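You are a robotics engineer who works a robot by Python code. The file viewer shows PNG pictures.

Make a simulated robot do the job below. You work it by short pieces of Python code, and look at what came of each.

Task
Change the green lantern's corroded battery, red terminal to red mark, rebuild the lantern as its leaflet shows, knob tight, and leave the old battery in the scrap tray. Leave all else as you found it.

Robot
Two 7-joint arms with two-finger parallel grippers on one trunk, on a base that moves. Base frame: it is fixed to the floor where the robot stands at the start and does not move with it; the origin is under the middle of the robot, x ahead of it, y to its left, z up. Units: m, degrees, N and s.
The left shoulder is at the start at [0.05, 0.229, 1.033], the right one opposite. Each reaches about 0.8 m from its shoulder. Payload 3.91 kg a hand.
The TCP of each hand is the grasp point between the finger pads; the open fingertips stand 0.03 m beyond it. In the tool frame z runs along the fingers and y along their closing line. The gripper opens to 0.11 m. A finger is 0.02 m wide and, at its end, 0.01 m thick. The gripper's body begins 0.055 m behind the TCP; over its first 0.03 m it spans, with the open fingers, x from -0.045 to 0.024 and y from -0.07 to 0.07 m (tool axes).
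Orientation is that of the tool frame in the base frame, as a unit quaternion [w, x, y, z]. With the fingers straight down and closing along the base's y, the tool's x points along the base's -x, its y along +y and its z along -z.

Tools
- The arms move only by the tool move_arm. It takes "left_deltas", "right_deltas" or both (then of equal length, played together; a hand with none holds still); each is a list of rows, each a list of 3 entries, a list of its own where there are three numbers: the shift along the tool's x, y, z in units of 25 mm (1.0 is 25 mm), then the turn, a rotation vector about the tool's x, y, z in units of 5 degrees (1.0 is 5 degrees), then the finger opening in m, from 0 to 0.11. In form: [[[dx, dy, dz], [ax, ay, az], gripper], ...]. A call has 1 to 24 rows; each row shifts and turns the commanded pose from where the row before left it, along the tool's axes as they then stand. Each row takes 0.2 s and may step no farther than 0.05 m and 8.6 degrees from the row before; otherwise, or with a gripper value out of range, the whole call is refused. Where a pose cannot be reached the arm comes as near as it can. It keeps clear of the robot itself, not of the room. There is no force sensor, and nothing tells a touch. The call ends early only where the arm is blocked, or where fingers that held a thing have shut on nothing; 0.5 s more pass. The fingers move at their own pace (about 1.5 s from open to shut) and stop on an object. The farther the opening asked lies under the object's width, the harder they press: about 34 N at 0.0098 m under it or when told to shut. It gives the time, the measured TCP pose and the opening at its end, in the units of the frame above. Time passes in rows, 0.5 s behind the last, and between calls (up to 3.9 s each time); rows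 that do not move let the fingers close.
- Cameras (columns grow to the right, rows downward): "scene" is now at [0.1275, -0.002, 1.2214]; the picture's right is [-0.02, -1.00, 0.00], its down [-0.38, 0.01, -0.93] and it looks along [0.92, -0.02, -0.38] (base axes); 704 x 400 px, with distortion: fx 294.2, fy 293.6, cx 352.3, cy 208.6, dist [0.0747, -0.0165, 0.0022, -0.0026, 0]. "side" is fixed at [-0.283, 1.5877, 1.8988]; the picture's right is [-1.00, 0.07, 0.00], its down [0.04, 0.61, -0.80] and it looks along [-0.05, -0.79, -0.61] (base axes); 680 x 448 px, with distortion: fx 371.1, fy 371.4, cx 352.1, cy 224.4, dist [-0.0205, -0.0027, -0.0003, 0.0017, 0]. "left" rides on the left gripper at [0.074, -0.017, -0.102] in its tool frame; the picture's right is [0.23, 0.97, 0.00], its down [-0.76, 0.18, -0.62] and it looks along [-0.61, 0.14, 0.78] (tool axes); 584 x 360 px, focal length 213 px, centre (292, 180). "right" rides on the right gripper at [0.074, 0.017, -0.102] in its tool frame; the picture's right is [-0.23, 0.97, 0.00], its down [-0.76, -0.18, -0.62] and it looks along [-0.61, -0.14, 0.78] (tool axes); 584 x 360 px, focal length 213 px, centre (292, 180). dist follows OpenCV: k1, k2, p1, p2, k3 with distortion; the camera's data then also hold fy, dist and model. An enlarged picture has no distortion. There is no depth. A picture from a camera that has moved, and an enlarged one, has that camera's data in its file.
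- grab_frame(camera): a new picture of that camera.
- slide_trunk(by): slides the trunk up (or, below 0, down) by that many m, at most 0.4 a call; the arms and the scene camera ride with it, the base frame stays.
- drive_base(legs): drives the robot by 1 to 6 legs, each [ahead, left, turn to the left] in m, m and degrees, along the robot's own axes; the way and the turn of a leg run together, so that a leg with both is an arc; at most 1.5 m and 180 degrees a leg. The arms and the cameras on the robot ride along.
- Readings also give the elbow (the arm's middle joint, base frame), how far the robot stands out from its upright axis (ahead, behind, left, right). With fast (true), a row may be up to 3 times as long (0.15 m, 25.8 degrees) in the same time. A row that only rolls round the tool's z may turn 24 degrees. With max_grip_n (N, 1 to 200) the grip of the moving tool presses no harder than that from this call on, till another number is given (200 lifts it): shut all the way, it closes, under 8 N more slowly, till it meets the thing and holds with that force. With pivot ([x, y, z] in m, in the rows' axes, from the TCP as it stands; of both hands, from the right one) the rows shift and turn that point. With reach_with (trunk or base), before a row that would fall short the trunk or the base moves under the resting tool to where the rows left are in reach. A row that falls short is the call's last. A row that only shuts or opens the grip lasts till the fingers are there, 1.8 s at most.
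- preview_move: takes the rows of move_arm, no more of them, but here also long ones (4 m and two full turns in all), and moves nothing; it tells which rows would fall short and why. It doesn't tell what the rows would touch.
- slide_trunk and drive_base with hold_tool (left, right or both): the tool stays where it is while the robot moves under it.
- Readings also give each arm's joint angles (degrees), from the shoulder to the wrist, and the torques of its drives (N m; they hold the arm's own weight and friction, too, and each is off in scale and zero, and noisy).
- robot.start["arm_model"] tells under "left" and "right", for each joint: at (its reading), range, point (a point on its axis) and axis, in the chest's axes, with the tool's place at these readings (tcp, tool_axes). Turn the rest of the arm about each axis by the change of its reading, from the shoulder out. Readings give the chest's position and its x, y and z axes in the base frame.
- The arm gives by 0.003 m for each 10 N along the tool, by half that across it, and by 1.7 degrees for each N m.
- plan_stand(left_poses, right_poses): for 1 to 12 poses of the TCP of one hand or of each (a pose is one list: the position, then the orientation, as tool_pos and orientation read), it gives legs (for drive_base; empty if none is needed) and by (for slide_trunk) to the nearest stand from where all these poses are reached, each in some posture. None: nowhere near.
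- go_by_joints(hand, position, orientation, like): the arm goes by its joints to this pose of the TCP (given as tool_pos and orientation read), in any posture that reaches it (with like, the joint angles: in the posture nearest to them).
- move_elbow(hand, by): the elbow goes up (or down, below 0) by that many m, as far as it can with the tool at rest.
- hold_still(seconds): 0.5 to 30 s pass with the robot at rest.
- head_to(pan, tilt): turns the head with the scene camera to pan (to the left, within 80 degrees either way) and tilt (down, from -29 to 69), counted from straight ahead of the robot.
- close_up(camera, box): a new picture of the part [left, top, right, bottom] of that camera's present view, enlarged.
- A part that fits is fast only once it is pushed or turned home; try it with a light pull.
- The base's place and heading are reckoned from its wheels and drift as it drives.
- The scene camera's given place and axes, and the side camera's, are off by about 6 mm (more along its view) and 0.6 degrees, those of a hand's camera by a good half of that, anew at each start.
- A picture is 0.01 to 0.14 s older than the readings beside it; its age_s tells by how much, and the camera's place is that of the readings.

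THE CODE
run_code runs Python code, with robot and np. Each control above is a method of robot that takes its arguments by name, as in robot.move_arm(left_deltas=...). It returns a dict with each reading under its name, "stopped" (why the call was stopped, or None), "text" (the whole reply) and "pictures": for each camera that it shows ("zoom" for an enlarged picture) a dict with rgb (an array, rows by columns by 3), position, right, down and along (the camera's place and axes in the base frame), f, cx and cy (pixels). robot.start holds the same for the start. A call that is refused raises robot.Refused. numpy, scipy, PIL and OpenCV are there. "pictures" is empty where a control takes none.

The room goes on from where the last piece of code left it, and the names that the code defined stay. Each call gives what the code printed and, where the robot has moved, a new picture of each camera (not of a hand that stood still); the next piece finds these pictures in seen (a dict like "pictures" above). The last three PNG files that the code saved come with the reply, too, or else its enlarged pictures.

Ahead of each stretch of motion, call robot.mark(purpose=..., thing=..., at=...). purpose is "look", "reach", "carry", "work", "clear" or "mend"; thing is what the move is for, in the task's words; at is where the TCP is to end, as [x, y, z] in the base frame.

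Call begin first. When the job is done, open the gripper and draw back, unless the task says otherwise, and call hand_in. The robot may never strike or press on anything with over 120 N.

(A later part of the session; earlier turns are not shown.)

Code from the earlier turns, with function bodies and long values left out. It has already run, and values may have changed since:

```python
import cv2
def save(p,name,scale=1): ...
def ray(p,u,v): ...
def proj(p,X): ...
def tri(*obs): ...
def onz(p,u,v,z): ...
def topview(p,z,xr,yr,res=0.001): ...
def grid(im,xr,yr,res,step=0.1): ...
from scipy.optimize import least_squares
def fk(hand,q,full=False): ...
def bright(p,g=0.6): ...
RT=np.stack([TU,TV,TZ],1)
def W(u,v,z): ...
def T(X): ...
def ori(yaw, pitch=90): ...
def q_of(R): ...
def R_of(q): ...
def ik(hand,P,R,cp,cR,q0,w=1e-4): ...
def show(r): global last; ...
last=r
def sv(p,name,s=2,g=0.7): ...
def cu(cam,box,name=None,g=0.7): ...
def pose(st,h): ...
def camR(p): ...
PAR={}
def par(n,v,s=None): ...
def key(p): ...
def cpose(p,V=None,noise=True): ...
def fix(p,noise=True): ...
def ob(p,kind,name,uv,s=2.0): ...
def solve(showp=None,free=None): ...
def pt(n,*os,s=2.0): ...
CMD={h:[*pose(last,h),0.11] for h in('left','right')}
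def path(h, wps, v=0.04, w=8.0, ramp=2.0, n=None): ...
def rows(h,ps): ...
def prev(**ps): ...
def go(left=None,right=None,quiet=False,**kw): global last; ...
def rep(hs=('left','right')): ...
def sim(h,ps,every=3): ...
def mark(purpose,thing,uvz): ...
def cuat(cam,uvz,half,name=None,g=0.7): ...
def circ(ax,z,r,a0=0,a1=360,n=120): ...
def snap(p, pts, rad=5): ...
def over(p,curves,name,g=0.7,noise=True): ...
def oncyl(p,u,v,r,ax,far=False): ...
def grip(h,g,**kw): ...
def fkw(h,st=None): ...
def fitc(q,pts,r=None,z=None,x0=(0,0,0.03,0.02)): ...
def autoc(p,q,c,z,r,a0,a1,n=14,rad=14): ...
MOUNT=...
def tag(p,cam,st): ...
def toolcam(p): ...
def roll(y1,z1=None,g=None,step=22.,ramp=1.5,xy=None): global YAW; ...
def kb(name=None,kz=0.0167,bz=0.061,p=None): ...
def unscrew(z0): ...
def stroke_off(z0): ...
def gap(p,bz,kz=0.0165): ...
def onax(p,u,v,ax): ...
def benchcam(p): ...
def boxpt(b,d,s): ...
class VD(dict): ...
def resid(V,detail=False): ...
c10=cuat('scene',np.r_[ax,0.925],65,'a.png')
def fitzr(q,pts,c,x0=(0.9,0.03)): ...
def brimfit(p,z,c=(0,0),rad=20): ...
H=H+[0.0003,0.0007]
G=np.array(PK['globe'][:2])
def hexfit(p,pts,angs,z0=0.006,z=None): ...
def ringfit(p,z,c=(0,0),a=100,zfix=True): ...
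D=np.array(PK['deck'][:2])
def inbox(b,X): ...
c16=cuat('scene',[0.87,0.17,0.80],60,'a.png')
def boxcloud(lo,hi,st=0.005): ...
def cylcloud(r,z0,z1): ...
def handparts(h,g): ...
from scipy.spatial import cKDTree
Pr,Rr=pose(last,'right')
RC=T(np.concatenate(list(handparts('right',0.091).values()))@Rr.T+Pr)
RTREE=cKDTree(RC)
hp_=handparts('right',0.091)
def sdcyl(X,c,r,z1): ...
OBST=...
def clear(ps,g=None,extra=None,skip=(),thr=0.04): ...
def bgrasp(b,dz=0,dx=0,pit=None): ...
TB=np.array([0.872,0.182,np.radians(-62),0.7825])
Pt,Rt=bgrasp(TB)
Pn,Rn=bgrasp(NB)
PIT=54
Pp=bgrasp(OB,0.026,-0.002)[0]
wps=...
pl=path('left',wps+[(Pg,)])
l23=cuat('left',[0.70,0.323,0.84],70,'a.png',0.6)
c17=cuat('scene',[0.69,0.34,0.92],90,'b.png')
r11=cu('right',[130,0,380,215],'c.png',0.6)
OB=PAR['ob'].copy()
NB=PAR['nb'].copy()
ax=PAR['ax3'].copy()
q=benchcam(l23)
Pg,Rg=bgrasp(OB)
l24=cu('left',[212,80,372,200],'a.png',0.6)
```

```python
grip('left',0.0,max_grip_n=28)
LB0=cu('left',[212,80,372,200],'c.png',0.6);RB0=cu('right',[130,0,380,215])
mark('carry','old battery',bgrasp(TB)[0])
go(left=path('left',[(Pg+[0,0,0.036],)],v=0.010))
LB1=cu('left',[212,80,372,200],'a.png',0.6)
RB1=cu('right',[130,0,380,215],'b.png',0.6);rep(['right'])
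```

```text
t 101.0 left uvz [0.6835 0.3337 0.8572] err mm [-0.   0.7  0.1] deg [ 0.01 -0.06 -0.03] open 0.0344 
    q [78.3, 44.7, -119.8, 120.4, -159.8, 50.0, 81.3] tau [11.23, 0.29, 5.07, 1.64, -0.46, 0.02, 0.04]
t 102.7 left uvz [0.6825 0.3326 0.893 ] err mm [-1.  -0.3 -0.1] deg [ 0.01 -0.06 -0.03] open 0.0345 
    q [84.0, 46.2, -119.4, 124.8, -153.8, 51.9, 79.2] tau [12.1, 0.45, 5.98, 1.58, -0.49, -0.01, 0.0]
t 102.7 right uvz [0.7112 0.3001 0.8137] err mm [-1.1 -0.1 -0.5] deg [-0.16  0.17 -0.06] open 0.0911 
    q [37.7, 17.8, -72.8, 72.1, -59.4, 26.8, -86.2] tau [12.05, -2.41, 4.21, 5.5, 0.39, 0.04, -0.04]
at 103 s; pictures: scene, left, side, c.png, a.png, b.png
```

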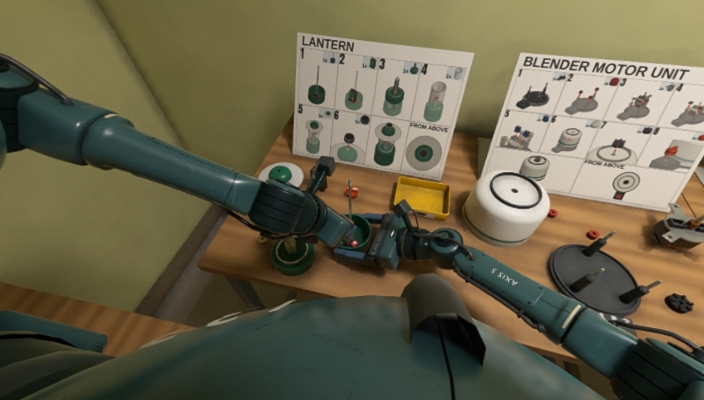

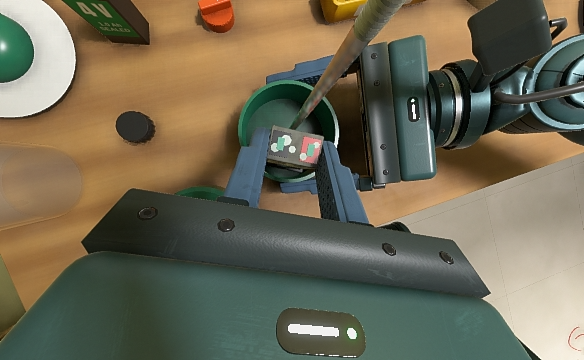

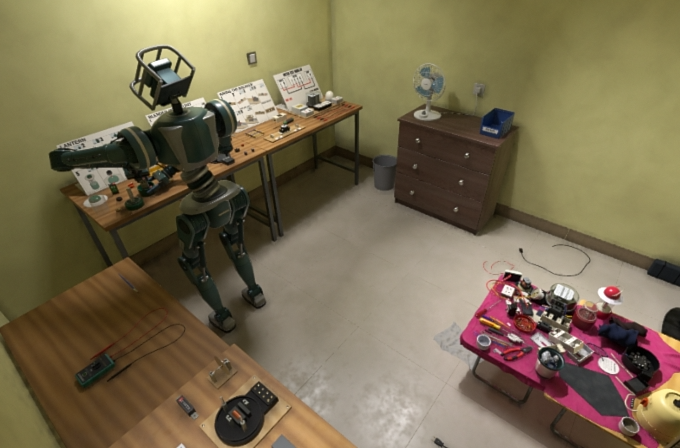

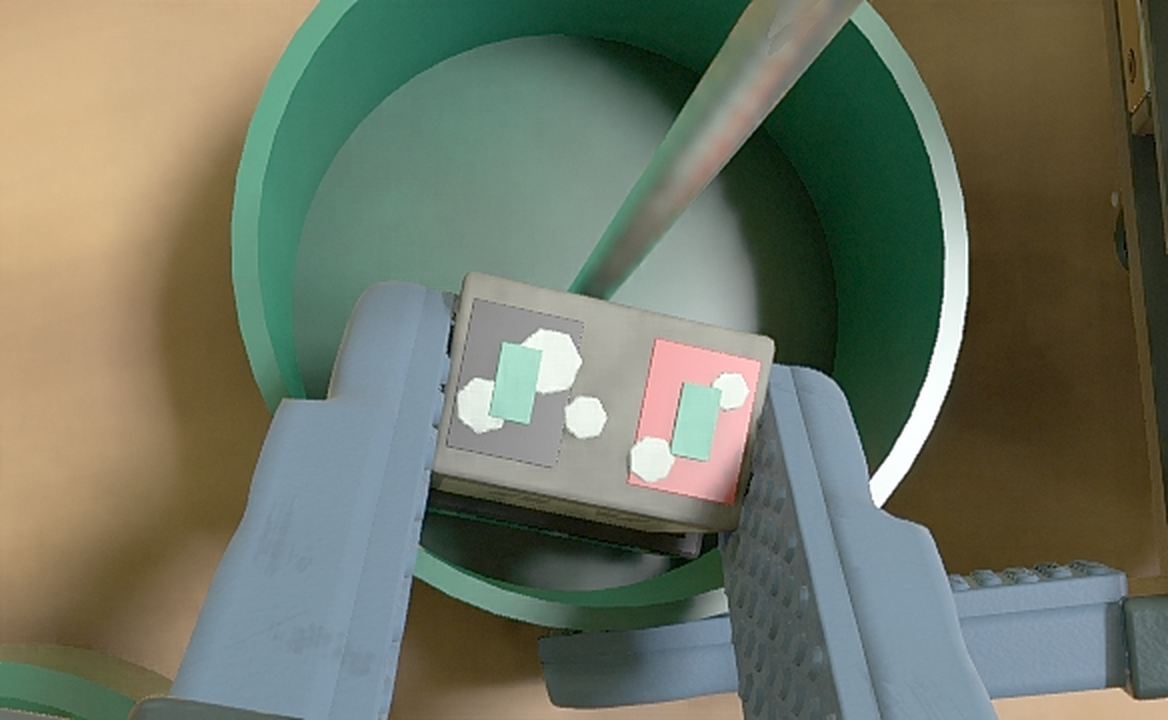

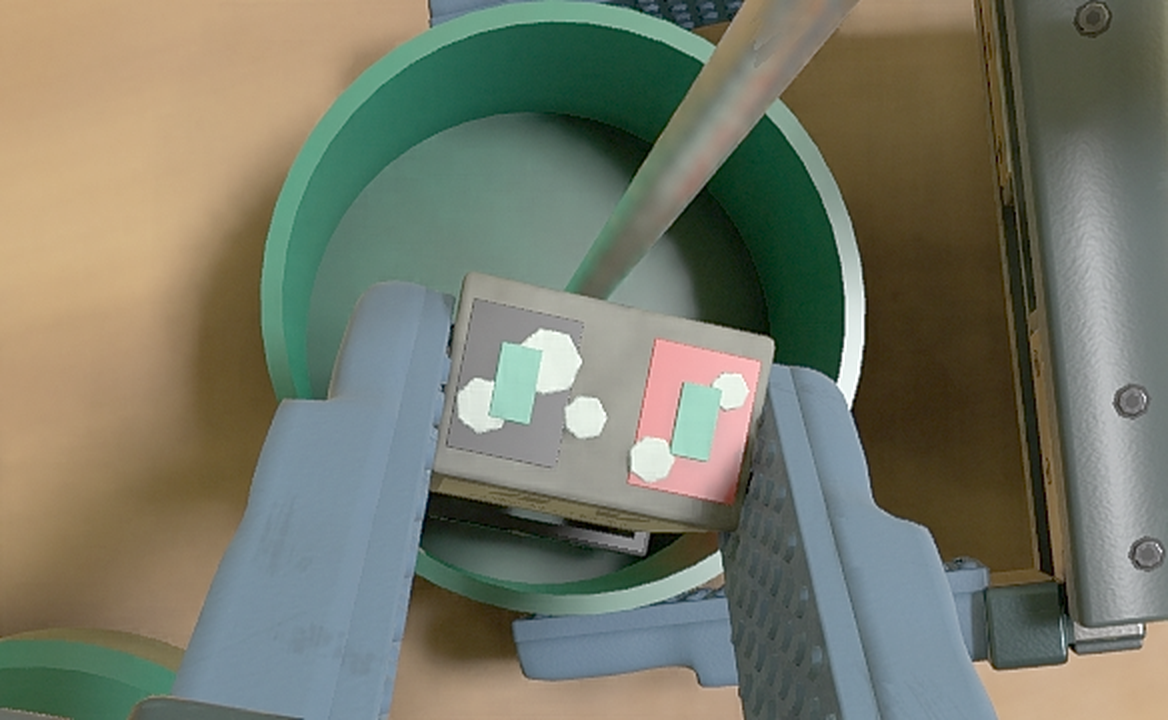

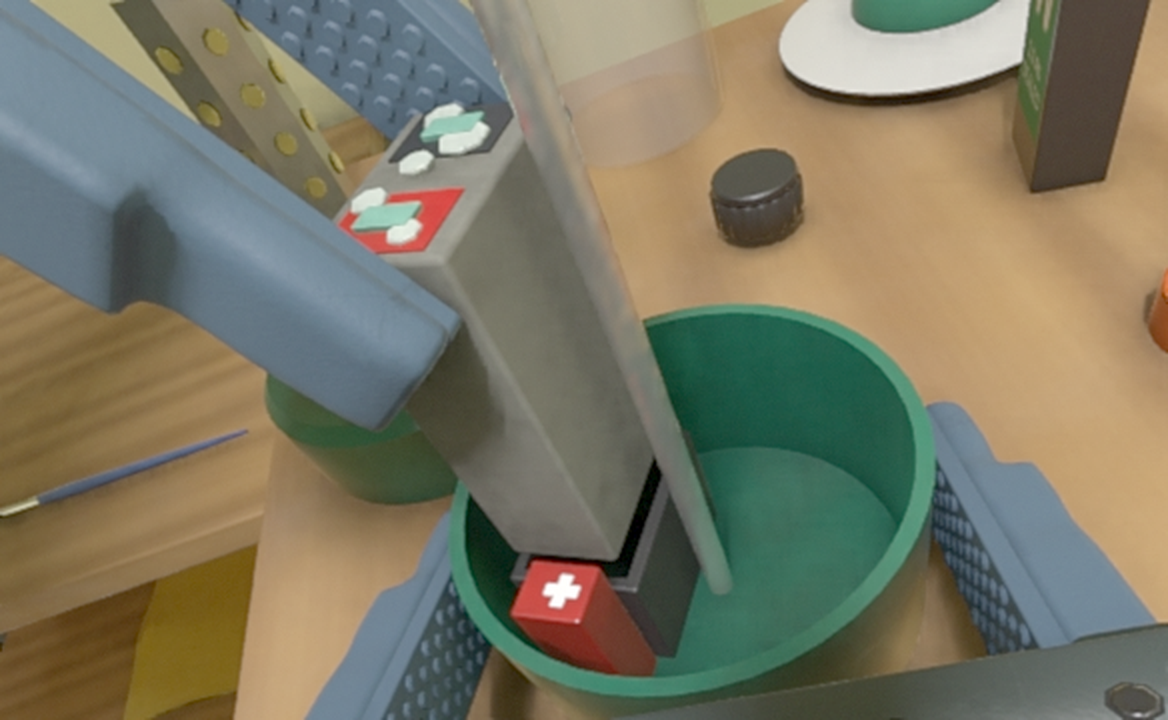

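```python
bd=PAR['bdim']
def batcloud():
    X=boxcloud((-bd[0],-bd[1],0),(bd[0],bd[1],bd[2]),0.004);b=np.array([0,0,0,0.]);P_,R_=bgrasp(b)
    return {'bat':((X-P_)@RT.T)@R_}
BAT=batcloud()
for tb in [(0.872,0.182,-62),(0.882,0.175,-68),(0.882,0.19,-70),(0.885,0.16,-62)]:
    TB=np.array([tb[0],tb[1],np.radians(tb[2]),0.7825]);Pt,Rt=bgrasp(TB)
    wps=[(Pg+[0,0,0.05],None,None,0.01,0.02),(bgrasp(OB,0.245,-0.014)[0],None,None,0.04),(Pt+[0,0,0.23],Rt,None,0.1),(Pt+[0,0,0.05],)]
    pl=path('left',wps+[(Pt,)]);print(tb,len(pl));clear(pl[4:],g=0.0345,extra=BAT);sim('left',pl,50);prev(left=pl)
```

```text
(0.872, 0.182, -62) 20
{('rod', 'bat'): (0.015, 0), ('rod', 'forearm'): (0.025, 15), ('rod', 'fing'): (0.036, 0), ('right', 'body'): (0.038, 15)}
0 [0.684 0.333 0.898] [  85.   47. -119.  125. -153.   52.   79.] 0.0 elbow [0.55 0.65 1.18] wrist [0.59 0.39 1.05]
19 [0.865 0.195 0.856] [  73.   13. -101.   58.  -83.   35.  -22.] 0.0 elbow [0.61 0.49 1.12] wrist [0.81 0.29 1.01]
every row is in reach
(0.882, 0.175, -68) 20
{('rod', 'bat'): (0.016, 0), ('rod', 'forearm'): (0.03, 15), ('rod', 'fing'): (0.038, 0)}
0 [0.684 0.333 0.898] [  85.   47. -119.  125. -153.   52.   79.] 0.0 elbow [0.55 0.65 1.18] wrist [0.59 0.39 1.05]
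19 [0.877 0.189 0.856] [ 71.   9. -95.  48. -76.  40. -39.] 0.0 elbow [0.61 0.47 1.11] wrist [0.83 0.29 1.01]
every row is in reach
(0.882, 0.19, -70) 20
{('rod', 'bat'): (0.016, 0), ('rod', 'fing'): (0.037, 0), ('rod', 'forearm'): (0.038, 15)}
0 [0.684 0.333 0.898] [  85.   47. -119.  125. -153.   52.   79.] 0.0 elbow [0.55 0.65 1.18] wrist [0.59 0.39 1.05]
19 [0.877 0.204 0.856] [ 71.  11. -94.  48. -74.  42. -44.] 0.0 elbow [0.61 0.48 1.11] wrist [0.84 0.31 1.01]
every row is in reach
(0.885, 0.16, -62) 20
{('rod', 'bat'): (0.016, 0), ('rod', 'forearm'): (0.023, 15)}
0 [0.684 0.333 0.898] [  85.   47. -119.  125. -153.   52.   79.] 0.0 elbow [0.55 0.65 1.18] wrist [0.59 0.39 1.05]
19 [0.878 0.173 0.856] [ 72.   7. -98.  49. -81.  37. -26.] 0.0 elbow [0.61 0.46 1.11] wrist [0.83 0.27 1.01]
every row is in reach
at 103 s; pictures: scene, side
```

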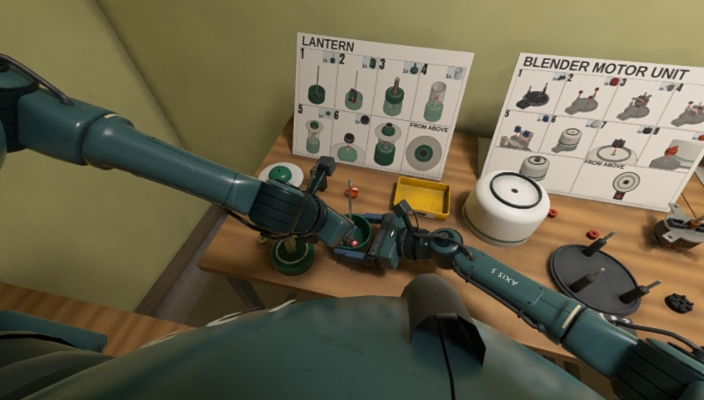

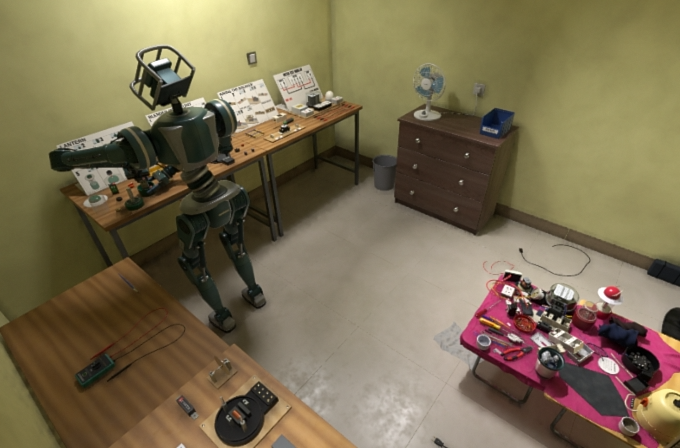

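```python
TB=np.array([0.877,0.188,np.radians(-68),0.7825]);Pt,Rt=bgrasp(TB)
mark('carry','old battery',Pt)
wps=[(Pg+[0,0,0.05],None,None,0.01,0.02),(bgrasp(OB,0.25,-0.014)[0],None,None,0.04),(Pt+[0,0,0.24],Rt,None,0.1),(Pt+[0,0,0.04],)]
go(left=path('left',wps,v=0.036))
clear([(W(*Pt),Rt,0.046)],extra=BAT,thr=0.06);print(T(last['left_elbow']))
l25=cu('left',[172,50,412,210],'a.png',0.7)
c18=cuat('scene',[0.80,0.25,0.87],90,'b.png')
RP=cu('right',[185,85,375,215],'c.png',0.5);CP=cuat('scene',[0.705,0.316,0.825],50)
```

```text
t 107.3 left uvz [0.8723 0.2015 0.8956] err mm [ 0.8 -0.  -0.2] deg [ 0.18 -0.26  0.05] open 0.0345 
    q [76.5, 14.5, -98.6, 57.8, -75.9, 40.5, -32.6] tau [17.31, -1.34, 6.37, -0.07, 0.33, -0.48, -0.03]
{('rod', 'forearm'): (0.035, 0), ('right', 'body'): (0.046, 0), ('leaflet', 'bat'): (0.05, 0)}
[0.6157 0.4989 1.1377]
at 107 s; pictures: scene, left, side, a.png, b.png, c.png
```

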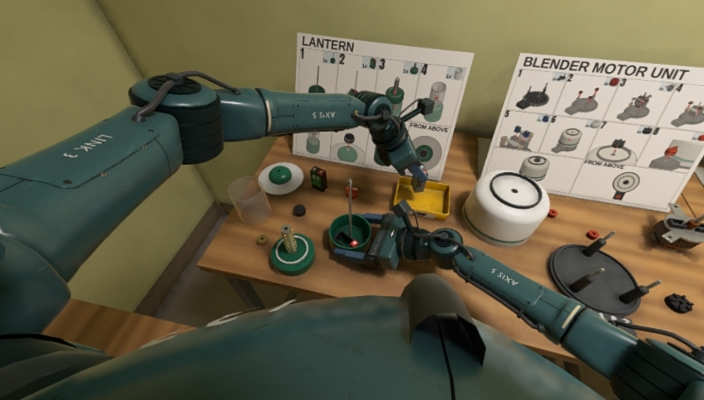

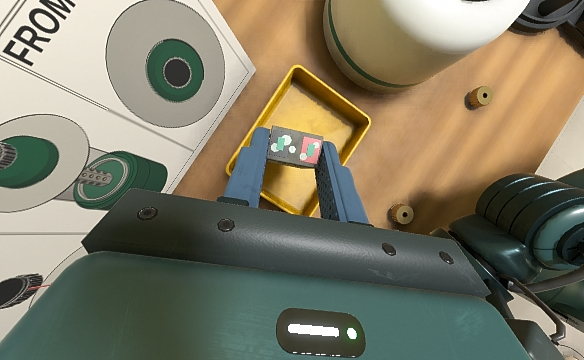

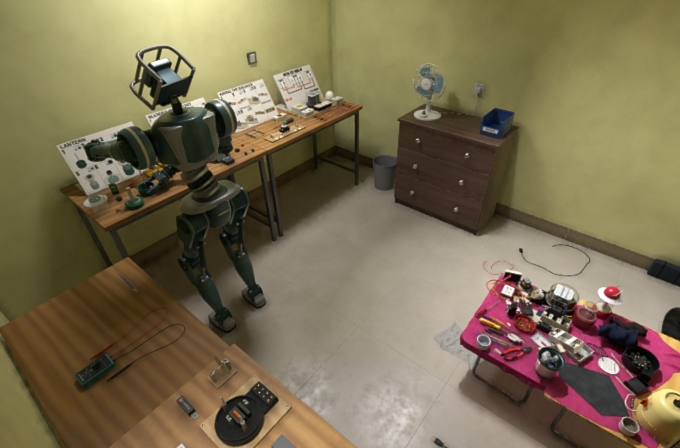

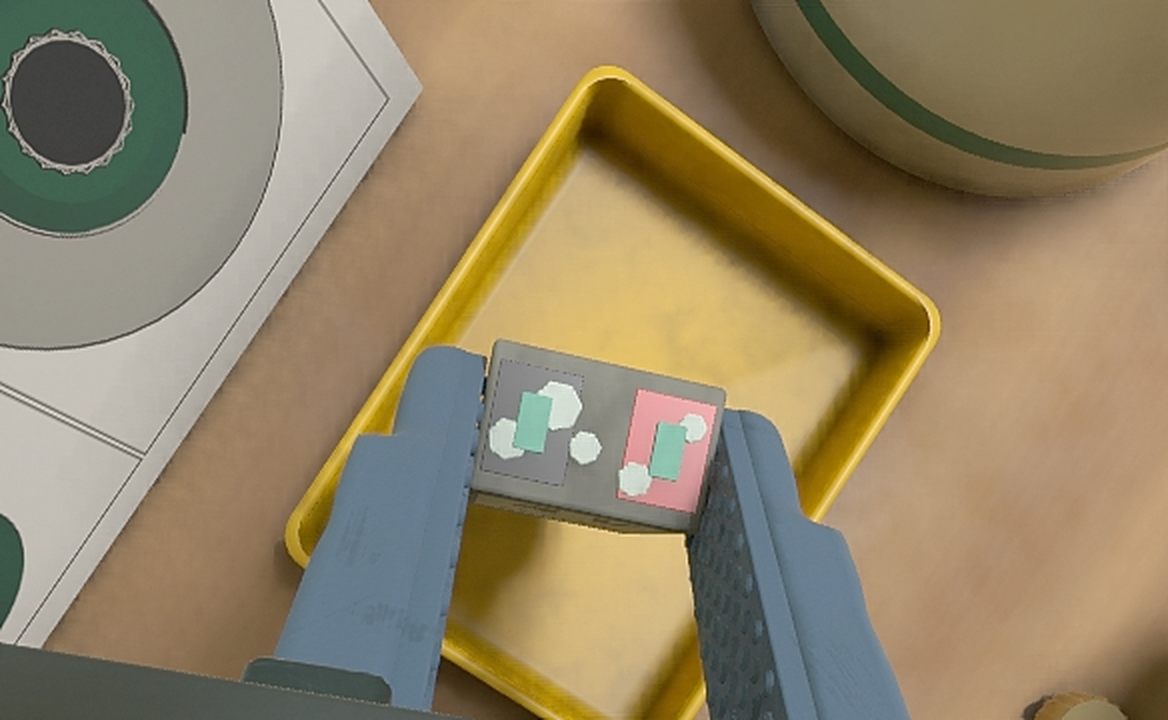

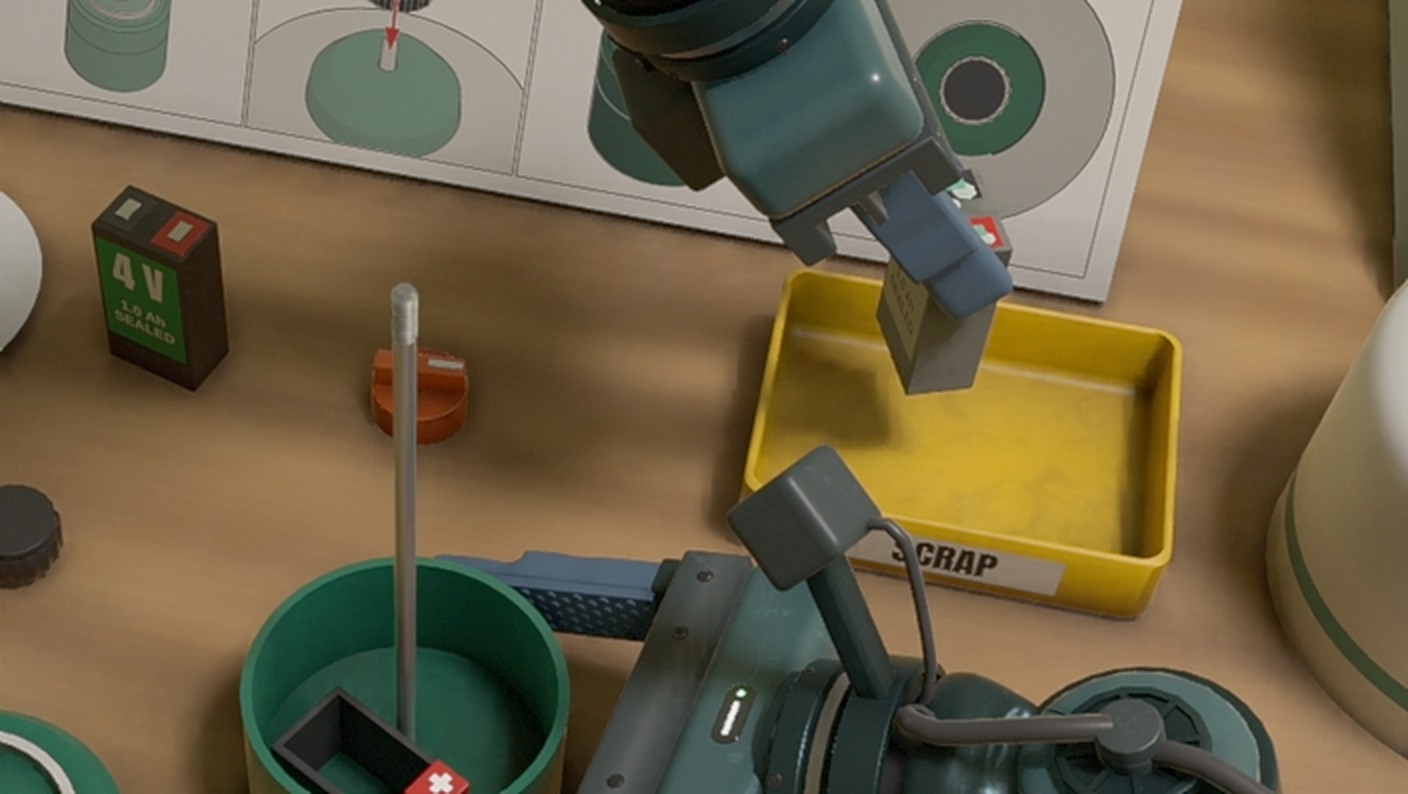

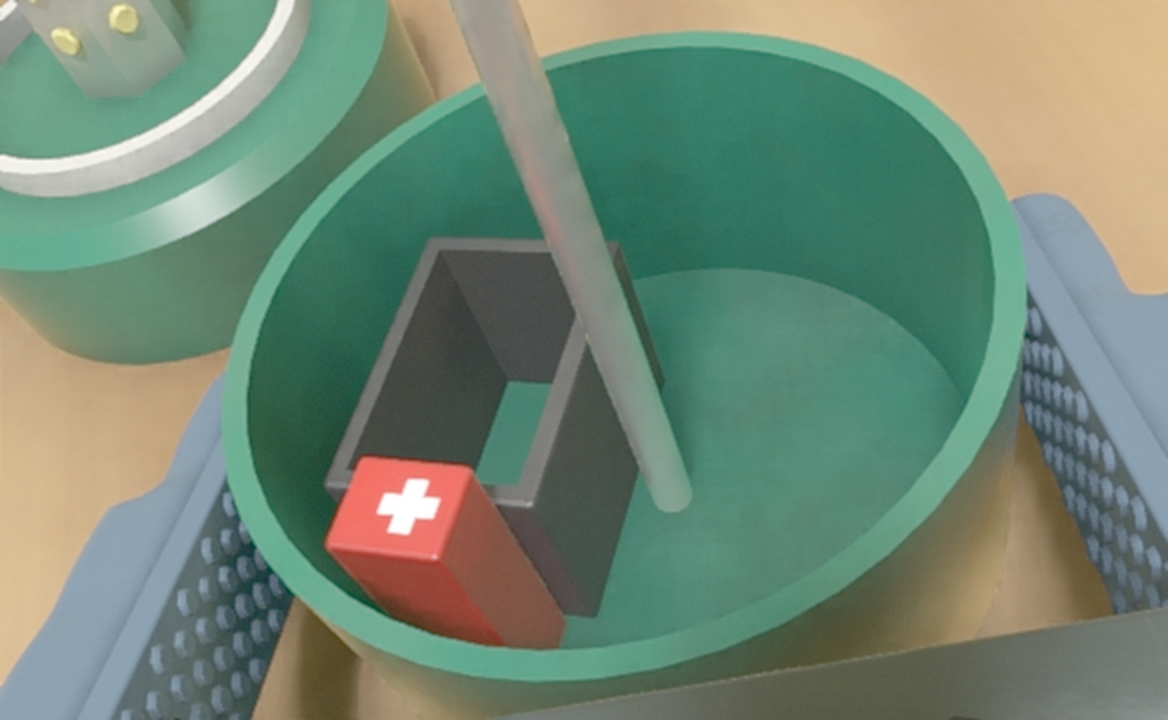

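```python
go(left=path('left',[(Pt+[0,0,0.01],None,None,0,0.018),(Pt+[0,0,-0.0005],None,None,0,0.006)]))
l26=cu('left',[212,80,372,200],'a.png',0.7)
c19=cuat('scene',[0.87,0.18,0.82],60,'b.png')
```

```text
t 108.6 left uvz [0.8714 0.2025 0.8571] err mm [-0.1  0.9  1.8] deg [ 0.07 -0.23  0.03] open 0.0345 
    q [71.8, 12.0, -97.6, 52.0, -75.2, 38.7, -37.8] tau [15.2, -1.69, 4.49, 0.0, 0.02, -0.46, 0.06]
at 109 s; pictures: scene, left, side, a.png, b.png
```

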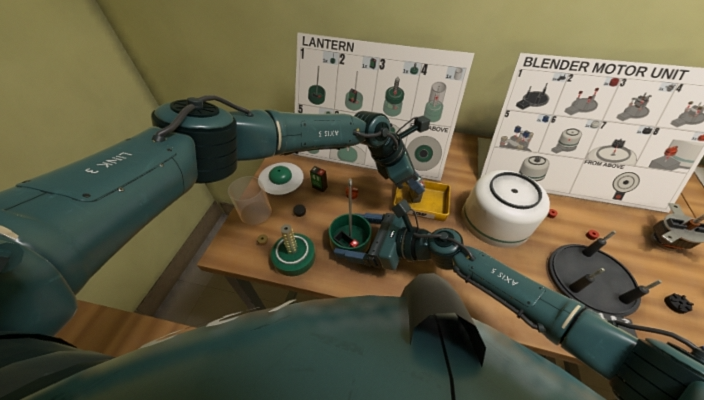

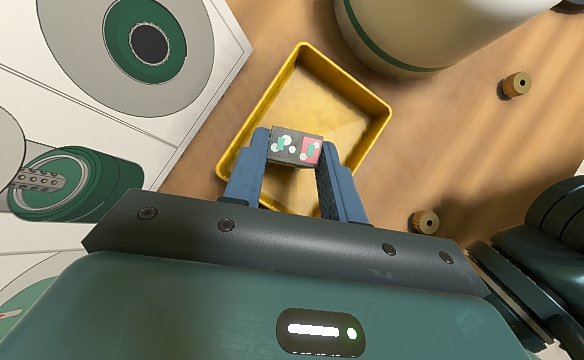

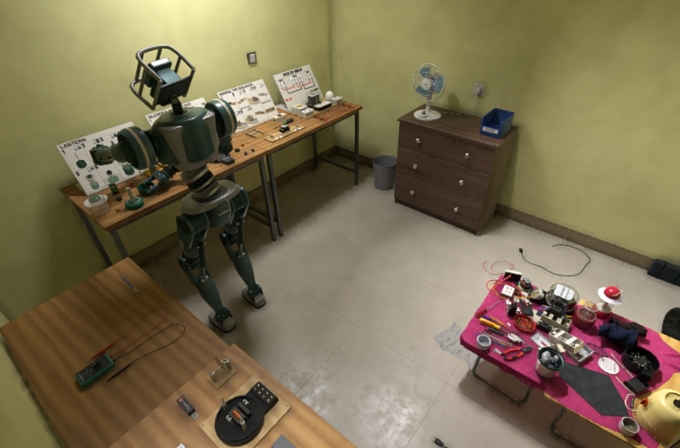

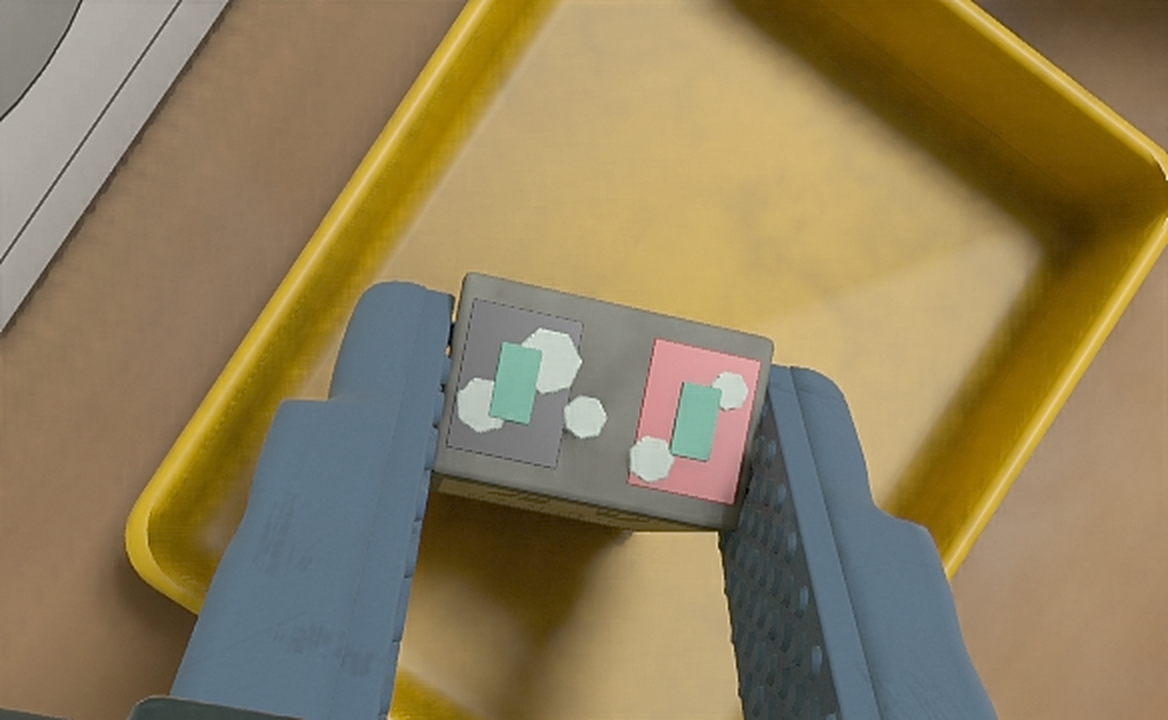

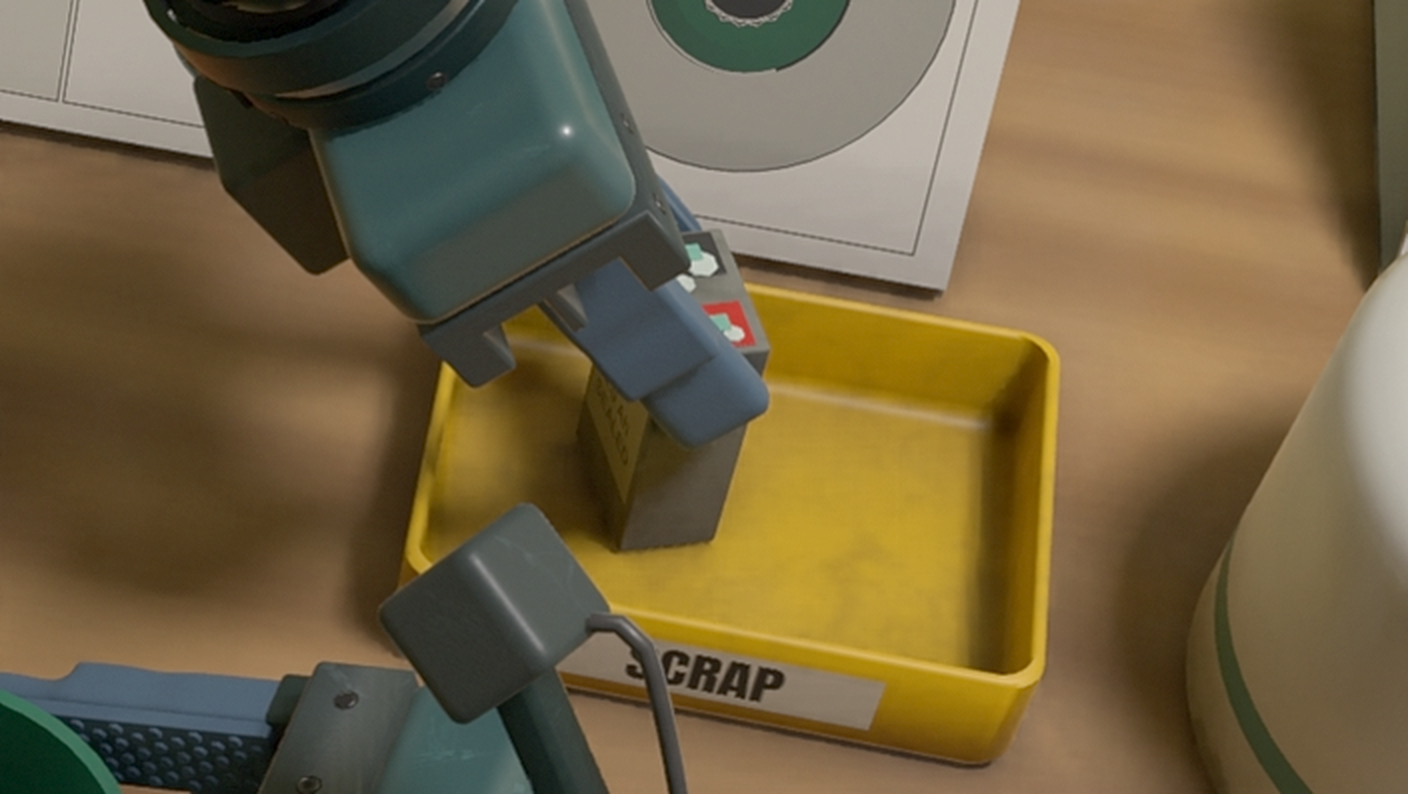

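```python
Pn,Rn=bgrasp(NB);Pnp=bgrasp(NB,0.026,-0.002)[0]
wps=[(Pt+[0,0.003,0.075],None,None,0.03,0.025),(Pnp+[0,0,0.05],Rn,0.046,0.03),(Pnp,None,None,0,0.02)]
pl=path('left',wps);clear(pl,g=0.048,thr=0.05)
mark('clear','old battery',Pt+[0,0,0.07])
go(left=[(W(*(Pt+[0,0,0.0005])),Rt,0.049)]*2,quiet=True)
mark('reach','new battery',Pn)
go(left=path('left',wps))
l27=cu('left',[212,80,372,200],'a.png',0.6)
c20=cuat('scene',[0.87,0.3,0.82],100,'b.png')
```

```text
{('rod', 'forearm'): (0.039, 0), ('hood', 'fing'): (0.039, 13), ('rod', 'body'): (0.047, 6)}
t 112.7 left uvz [0.8428 0.4385 0.879 ] err mm [ 0.2  0.4 -0.1] deg [ 0.06  0.09 -0.26] open 0.046 
    q [83.7, 46.6, -114.4, 91.6, -129.0, 34.1, 55.0] tau [13.72, 0.96, 6.45, -0.11, -0.37, -0.36, 0.08]
at 113 s; pictures: scene, left, side, a.png, b.png
```

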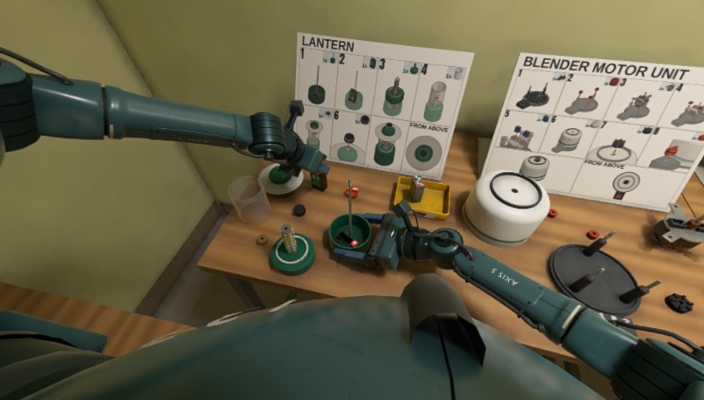

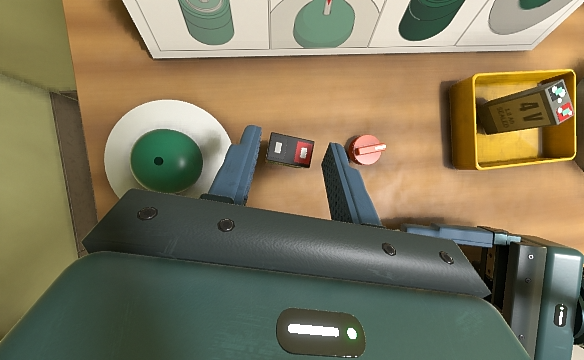

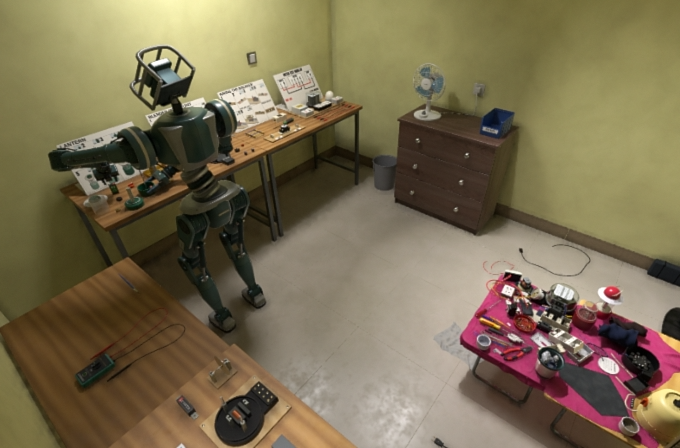

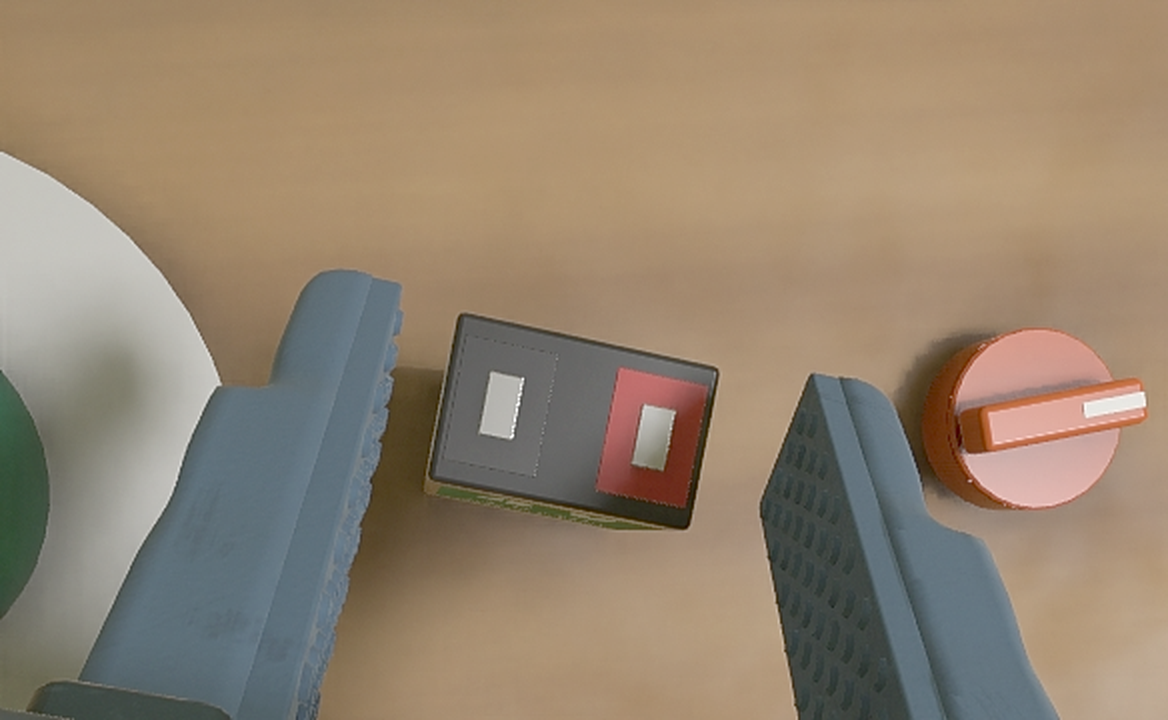

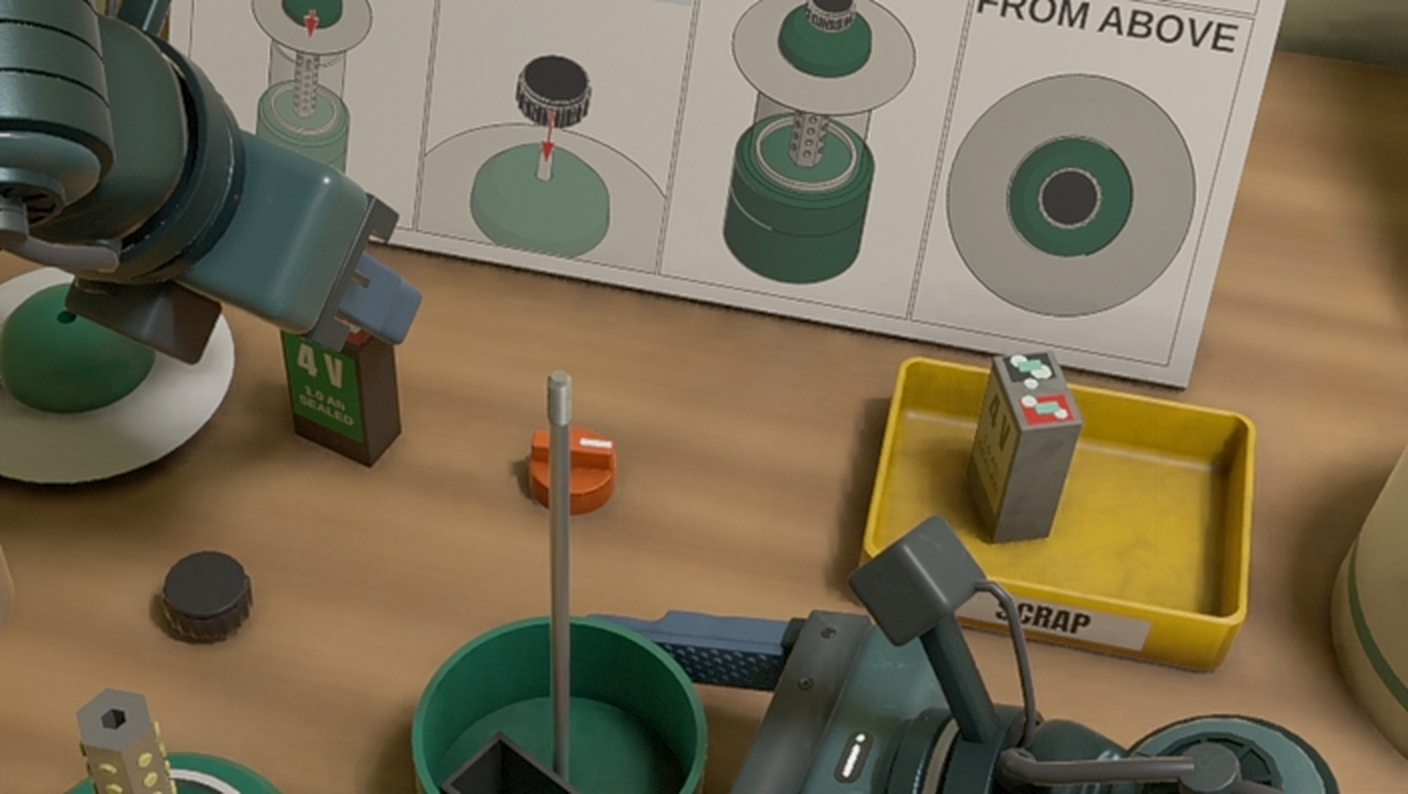

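```python
def batfit(p,pts,ztop=None):
    q=toolcam(p);Rl=RT.T@ori(0,PIT)
    def f(x):
        X=np.array([boxpt([x[0],x[1],x[2],x[3]-bd[2]],bd,(a_,b_,1)) for a_,b_ in[(1,1),(1,-1),(-1,-1),(-1,1)]])
        return np.r_[(proj(q,X@Rl)*2-np.array(pts)).ravel(),0 if ztop is None else (x[3]-ztop)*3000]
    s=least_squares(f,[0.015,0,0,-0.02],x_scale=1e-3);print('bat x,y,ztop mm',(s.x[[0,1,3]]*1e3).round(2),'yaw',np.degrees(s.x[2]).round(2),s.fun.std().round(2));return s.x
b0=batfit(l24,[(467,271),(776,337),(738,531),(429,469)],-0.0121)
batfit(l23,[(414,250),(775,326),(733,552),(371,478)],-0.039)
b1=batfit(l27,[(459,312),(720,366),(689,530),(427,478)],-0.038)
e1=np.array([np.cos(NB[2]),np.sin(NB[2]),0]);e2=np.array([-e1[1],e1[0],0])
Pn2=Pnp+e1*(b1[0]-b0[0])+e2*(b1[1]-b0[1]);Pn2[2]=Pn[2];print((Pn2-Pn)*1e3)
assert np.linalg.norm(Pn2-Pn)<0.003
go(left=path('left',[(Pn2,ori(np.degrees(NB[2]+b1[2]-b0[2]),PIT))],v=0.012))
grip('left',0.0,max_grip_n=28)
l28=cu('left',[212,80,372,200],'a.png',0.6)
```

```text
bat x,y,ztop mm [ 15.8   -0.03 -11.81] yaw -0.07 0.82
bat x,y,ztop mm [ 17.12   0.55 -38.38] yaw -0.07 1.28
bat x,y,ztop mm [ 15.84  -0.09 -37.87] yaw 0.02 0.67
[-1.8904  0.5106  0.    ]
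t 114.2 left uvz [0.8424 0.4372 0.8525] err mm [-0.2 -0.8 -0.6] deg [ 0.04  0.01 -0.19] open 0.046 
    q [80.7, 44.9, -115.3, 88.6, -132.6, 31.5, 57.8] tau [14.18, 0.81, 6.02, -0.08, -0.25, -0.33, -0.02]
t 114.9 left uvz [0.8424 0.4372 0.8524] err mm [-0.2 -0.8 -0.7] deg [ 0.02 -0.07  0.29] open 0.0345 
    q [80.6, 44.9, -115.0, 88.7, -133.0, 31.9, 58.5] tau [14.41, 0.53, 5.83, -0.18, -0.14, -0.4, 0.01]
at 115 s; pictures: scene, left, side, a.png
```

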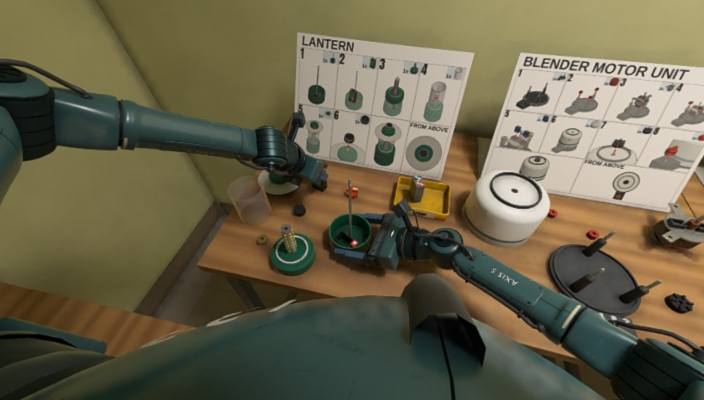

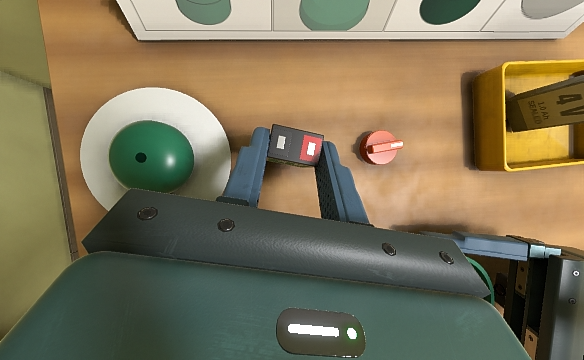

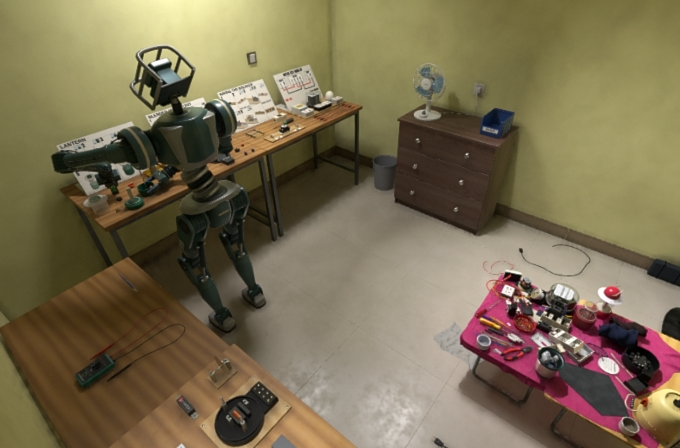

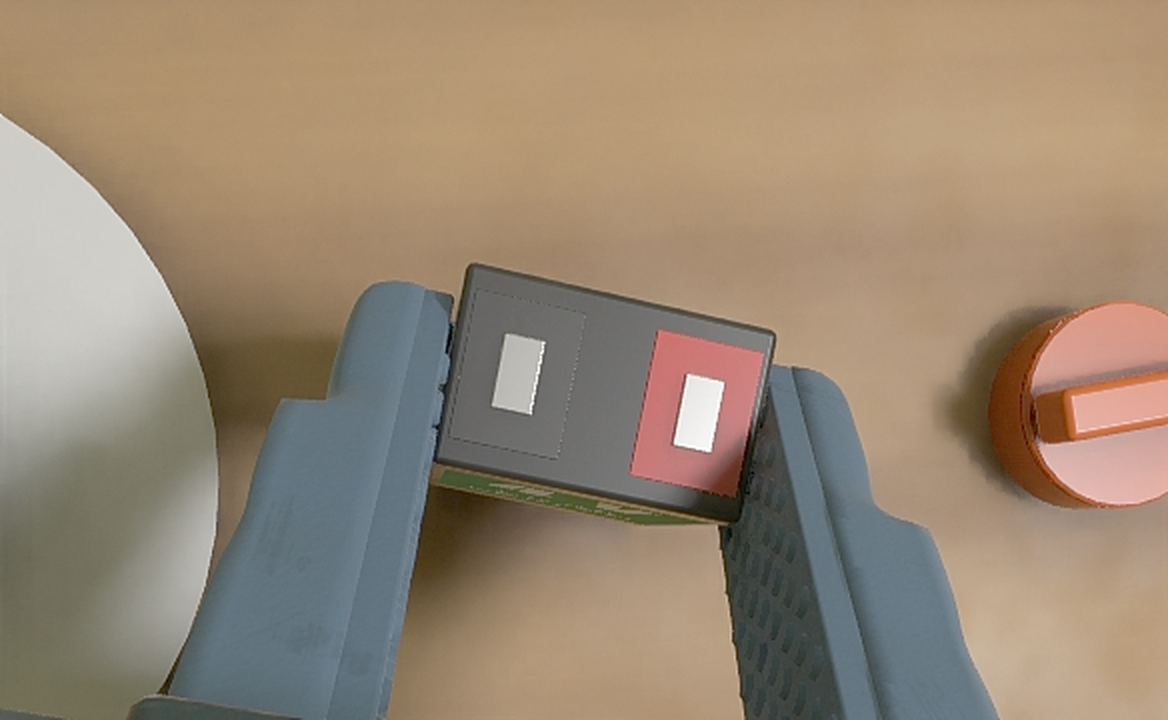

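```python
b2=batfit(l28,[(469,262),(777,329),(739,522),(431,460)],-0.0121)
f1=np.array([np.cos(OB[2]),np.sin(OB[2]),0]);f2=np.array([-f1[1],f1[0],0])
Pin=Pg-f1*(b2[0]-b0[0])-f2*(b2[1]-b0[1])
wps=[(Pn2+[0,0,0.06],None,None,0.035,0.025),(np.array([0.70,0.425,1.012]),Rg,None,0.05),(Pin-f1*0.016+[0,0,0.13],None,None,0.035),(Pin-f1*0.001+[0,0,0.055],None,None,0.012),(Pin+[0,0,0.036],None,None,0,0.011)]
pl=path('left',wps,v=0.034);print(len(pl));clear(path('left',wps,v=0.034,n=40),g=0.0345,extra=BAT);prev(left=pl)
```

```text
bat x,y,ztop mm [ 16.79  -0.04 -11.99] yaw -0.13 0.59
17
{('rod', 'bat'): (0.007, 38), ('right', 'bat'): (0.01, 37), ('rod', 'fing'): (0.017, 39), ('hood', 'fing'): (0.026, 0), ('hood', 'bat'): (0.032, 3), ('tower', 'body'): (0.034, 39), ('rod', 'cam'): (0.037, 39), ('right', 'fing'): (0.038, 39)}
every row is in reach
at 115 s; pictures: scene, side
```

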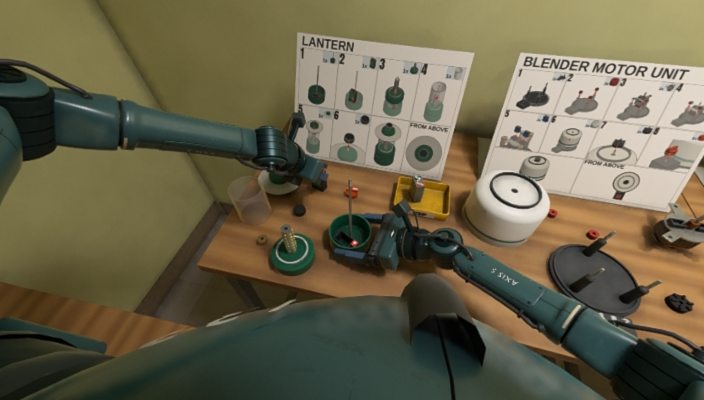

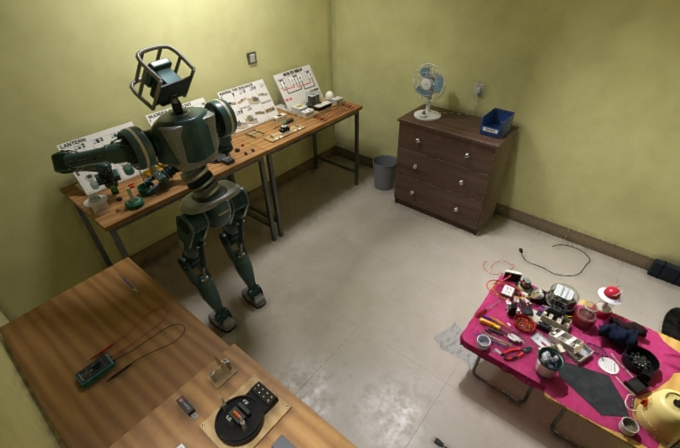

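```python
wps[3]=(Pin-f1*0.001+[0,0,0.06],None,None,0.012,0.025)
mark('carry','new battery',Pin)
go(left=path('left',wps,v=0.034))
l29=cu('left',[212,80,372,200],'a.png',0.6)
r13=cu('right',[130,0,380,215],'b.png',0.6)
r14=cu('right',[225,135,315,195],'c.png',0.45)
def shift(a_,b_,box,m=14):
    x0,y0,x1,y1=[int(v/2) for v in box];A=bright(a_,.6).astype(np.float32);B=bright(b_,.6).astype(np.float32)
    B=np.pad(B,((m,m),(m,m),(0,0)),mode='edge')
    r=cv2.matchTemplate(B[y0:y1+2*m,x0:x1+2*m],A[y0:y1,x0:x1],cv2.TM_CCOEFF_NORMED);r=cv2.resize(r,None,fx=10,fy=10,interpolation=cv2.INTER_CUBIC)
    j,i=np.unravel_index(r.argmax(),r.shape);return (np.array([(i+.5)/10-.5-m,(j+.5)/10-.5-m])*2).round(1),round(float(r.max()),2)
print(shift(LB1,l29,(250,20,520,300)),shift(LB1,l29,(480,570,700,640)))
def rimfit(p):
    q=toolcam(p);Rl=RT.T@ori(0,PIT);q.update({k:Rl@q[k] for k in('position','right','down','along')})
    z=0.8251-T(CMD['left'][0])[2]
    bp=np.r_[autoc(p,q,(0.036,0),z,0.0461,15,105,12,14),autoc(p,q,(0.036,0),z,0.0461,-80,-45,6,14),autoc(p,q,(0.036,0),z,0.0461,168,215,6,14)];bp=bp[bp[:,1]>10]
    for _ in range(4):
        b,s_=fitc(q,bp,z=z,x0=(0.036,0,z,0.046));e=np.array([abs(np.linalg.norm(onz(q,u/2,v/2,b[2])[:2]-b[:2])-b[3]) for u,v in bp]);bp=bp[e<max(2*s_,0.00015)]
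    print('rim',(b*1e3).round(2),s_,len(bp));return b
rimfit(LB1);rimfit(l29)
```

```text
t 119.0 left uvz [0.6828 0.3332 0.8923] err mm [ 0.2 -0.3 -0.8] deg [-0.    0.09  0.01] open 0.0345 
    q [81.0, 47.2, -116.2, 124.8, -153.6, 52.9, 76.9] tau [11.73, 0.03, 5.83, 1.6, -0.51, -0.05, 0.04]
(array([-1.7, -5.7]), 0.98) (array([-0.7, -2.1]), 0.99)
rim [ 35.23   0.19 -67.98  46.2 ] 6e-05 20
rim [ 35.84   0.32 -67.98  46.49] 5e-05 20
at 119 s; pictures: scene, left, side, a.png, b.png, c.png
```

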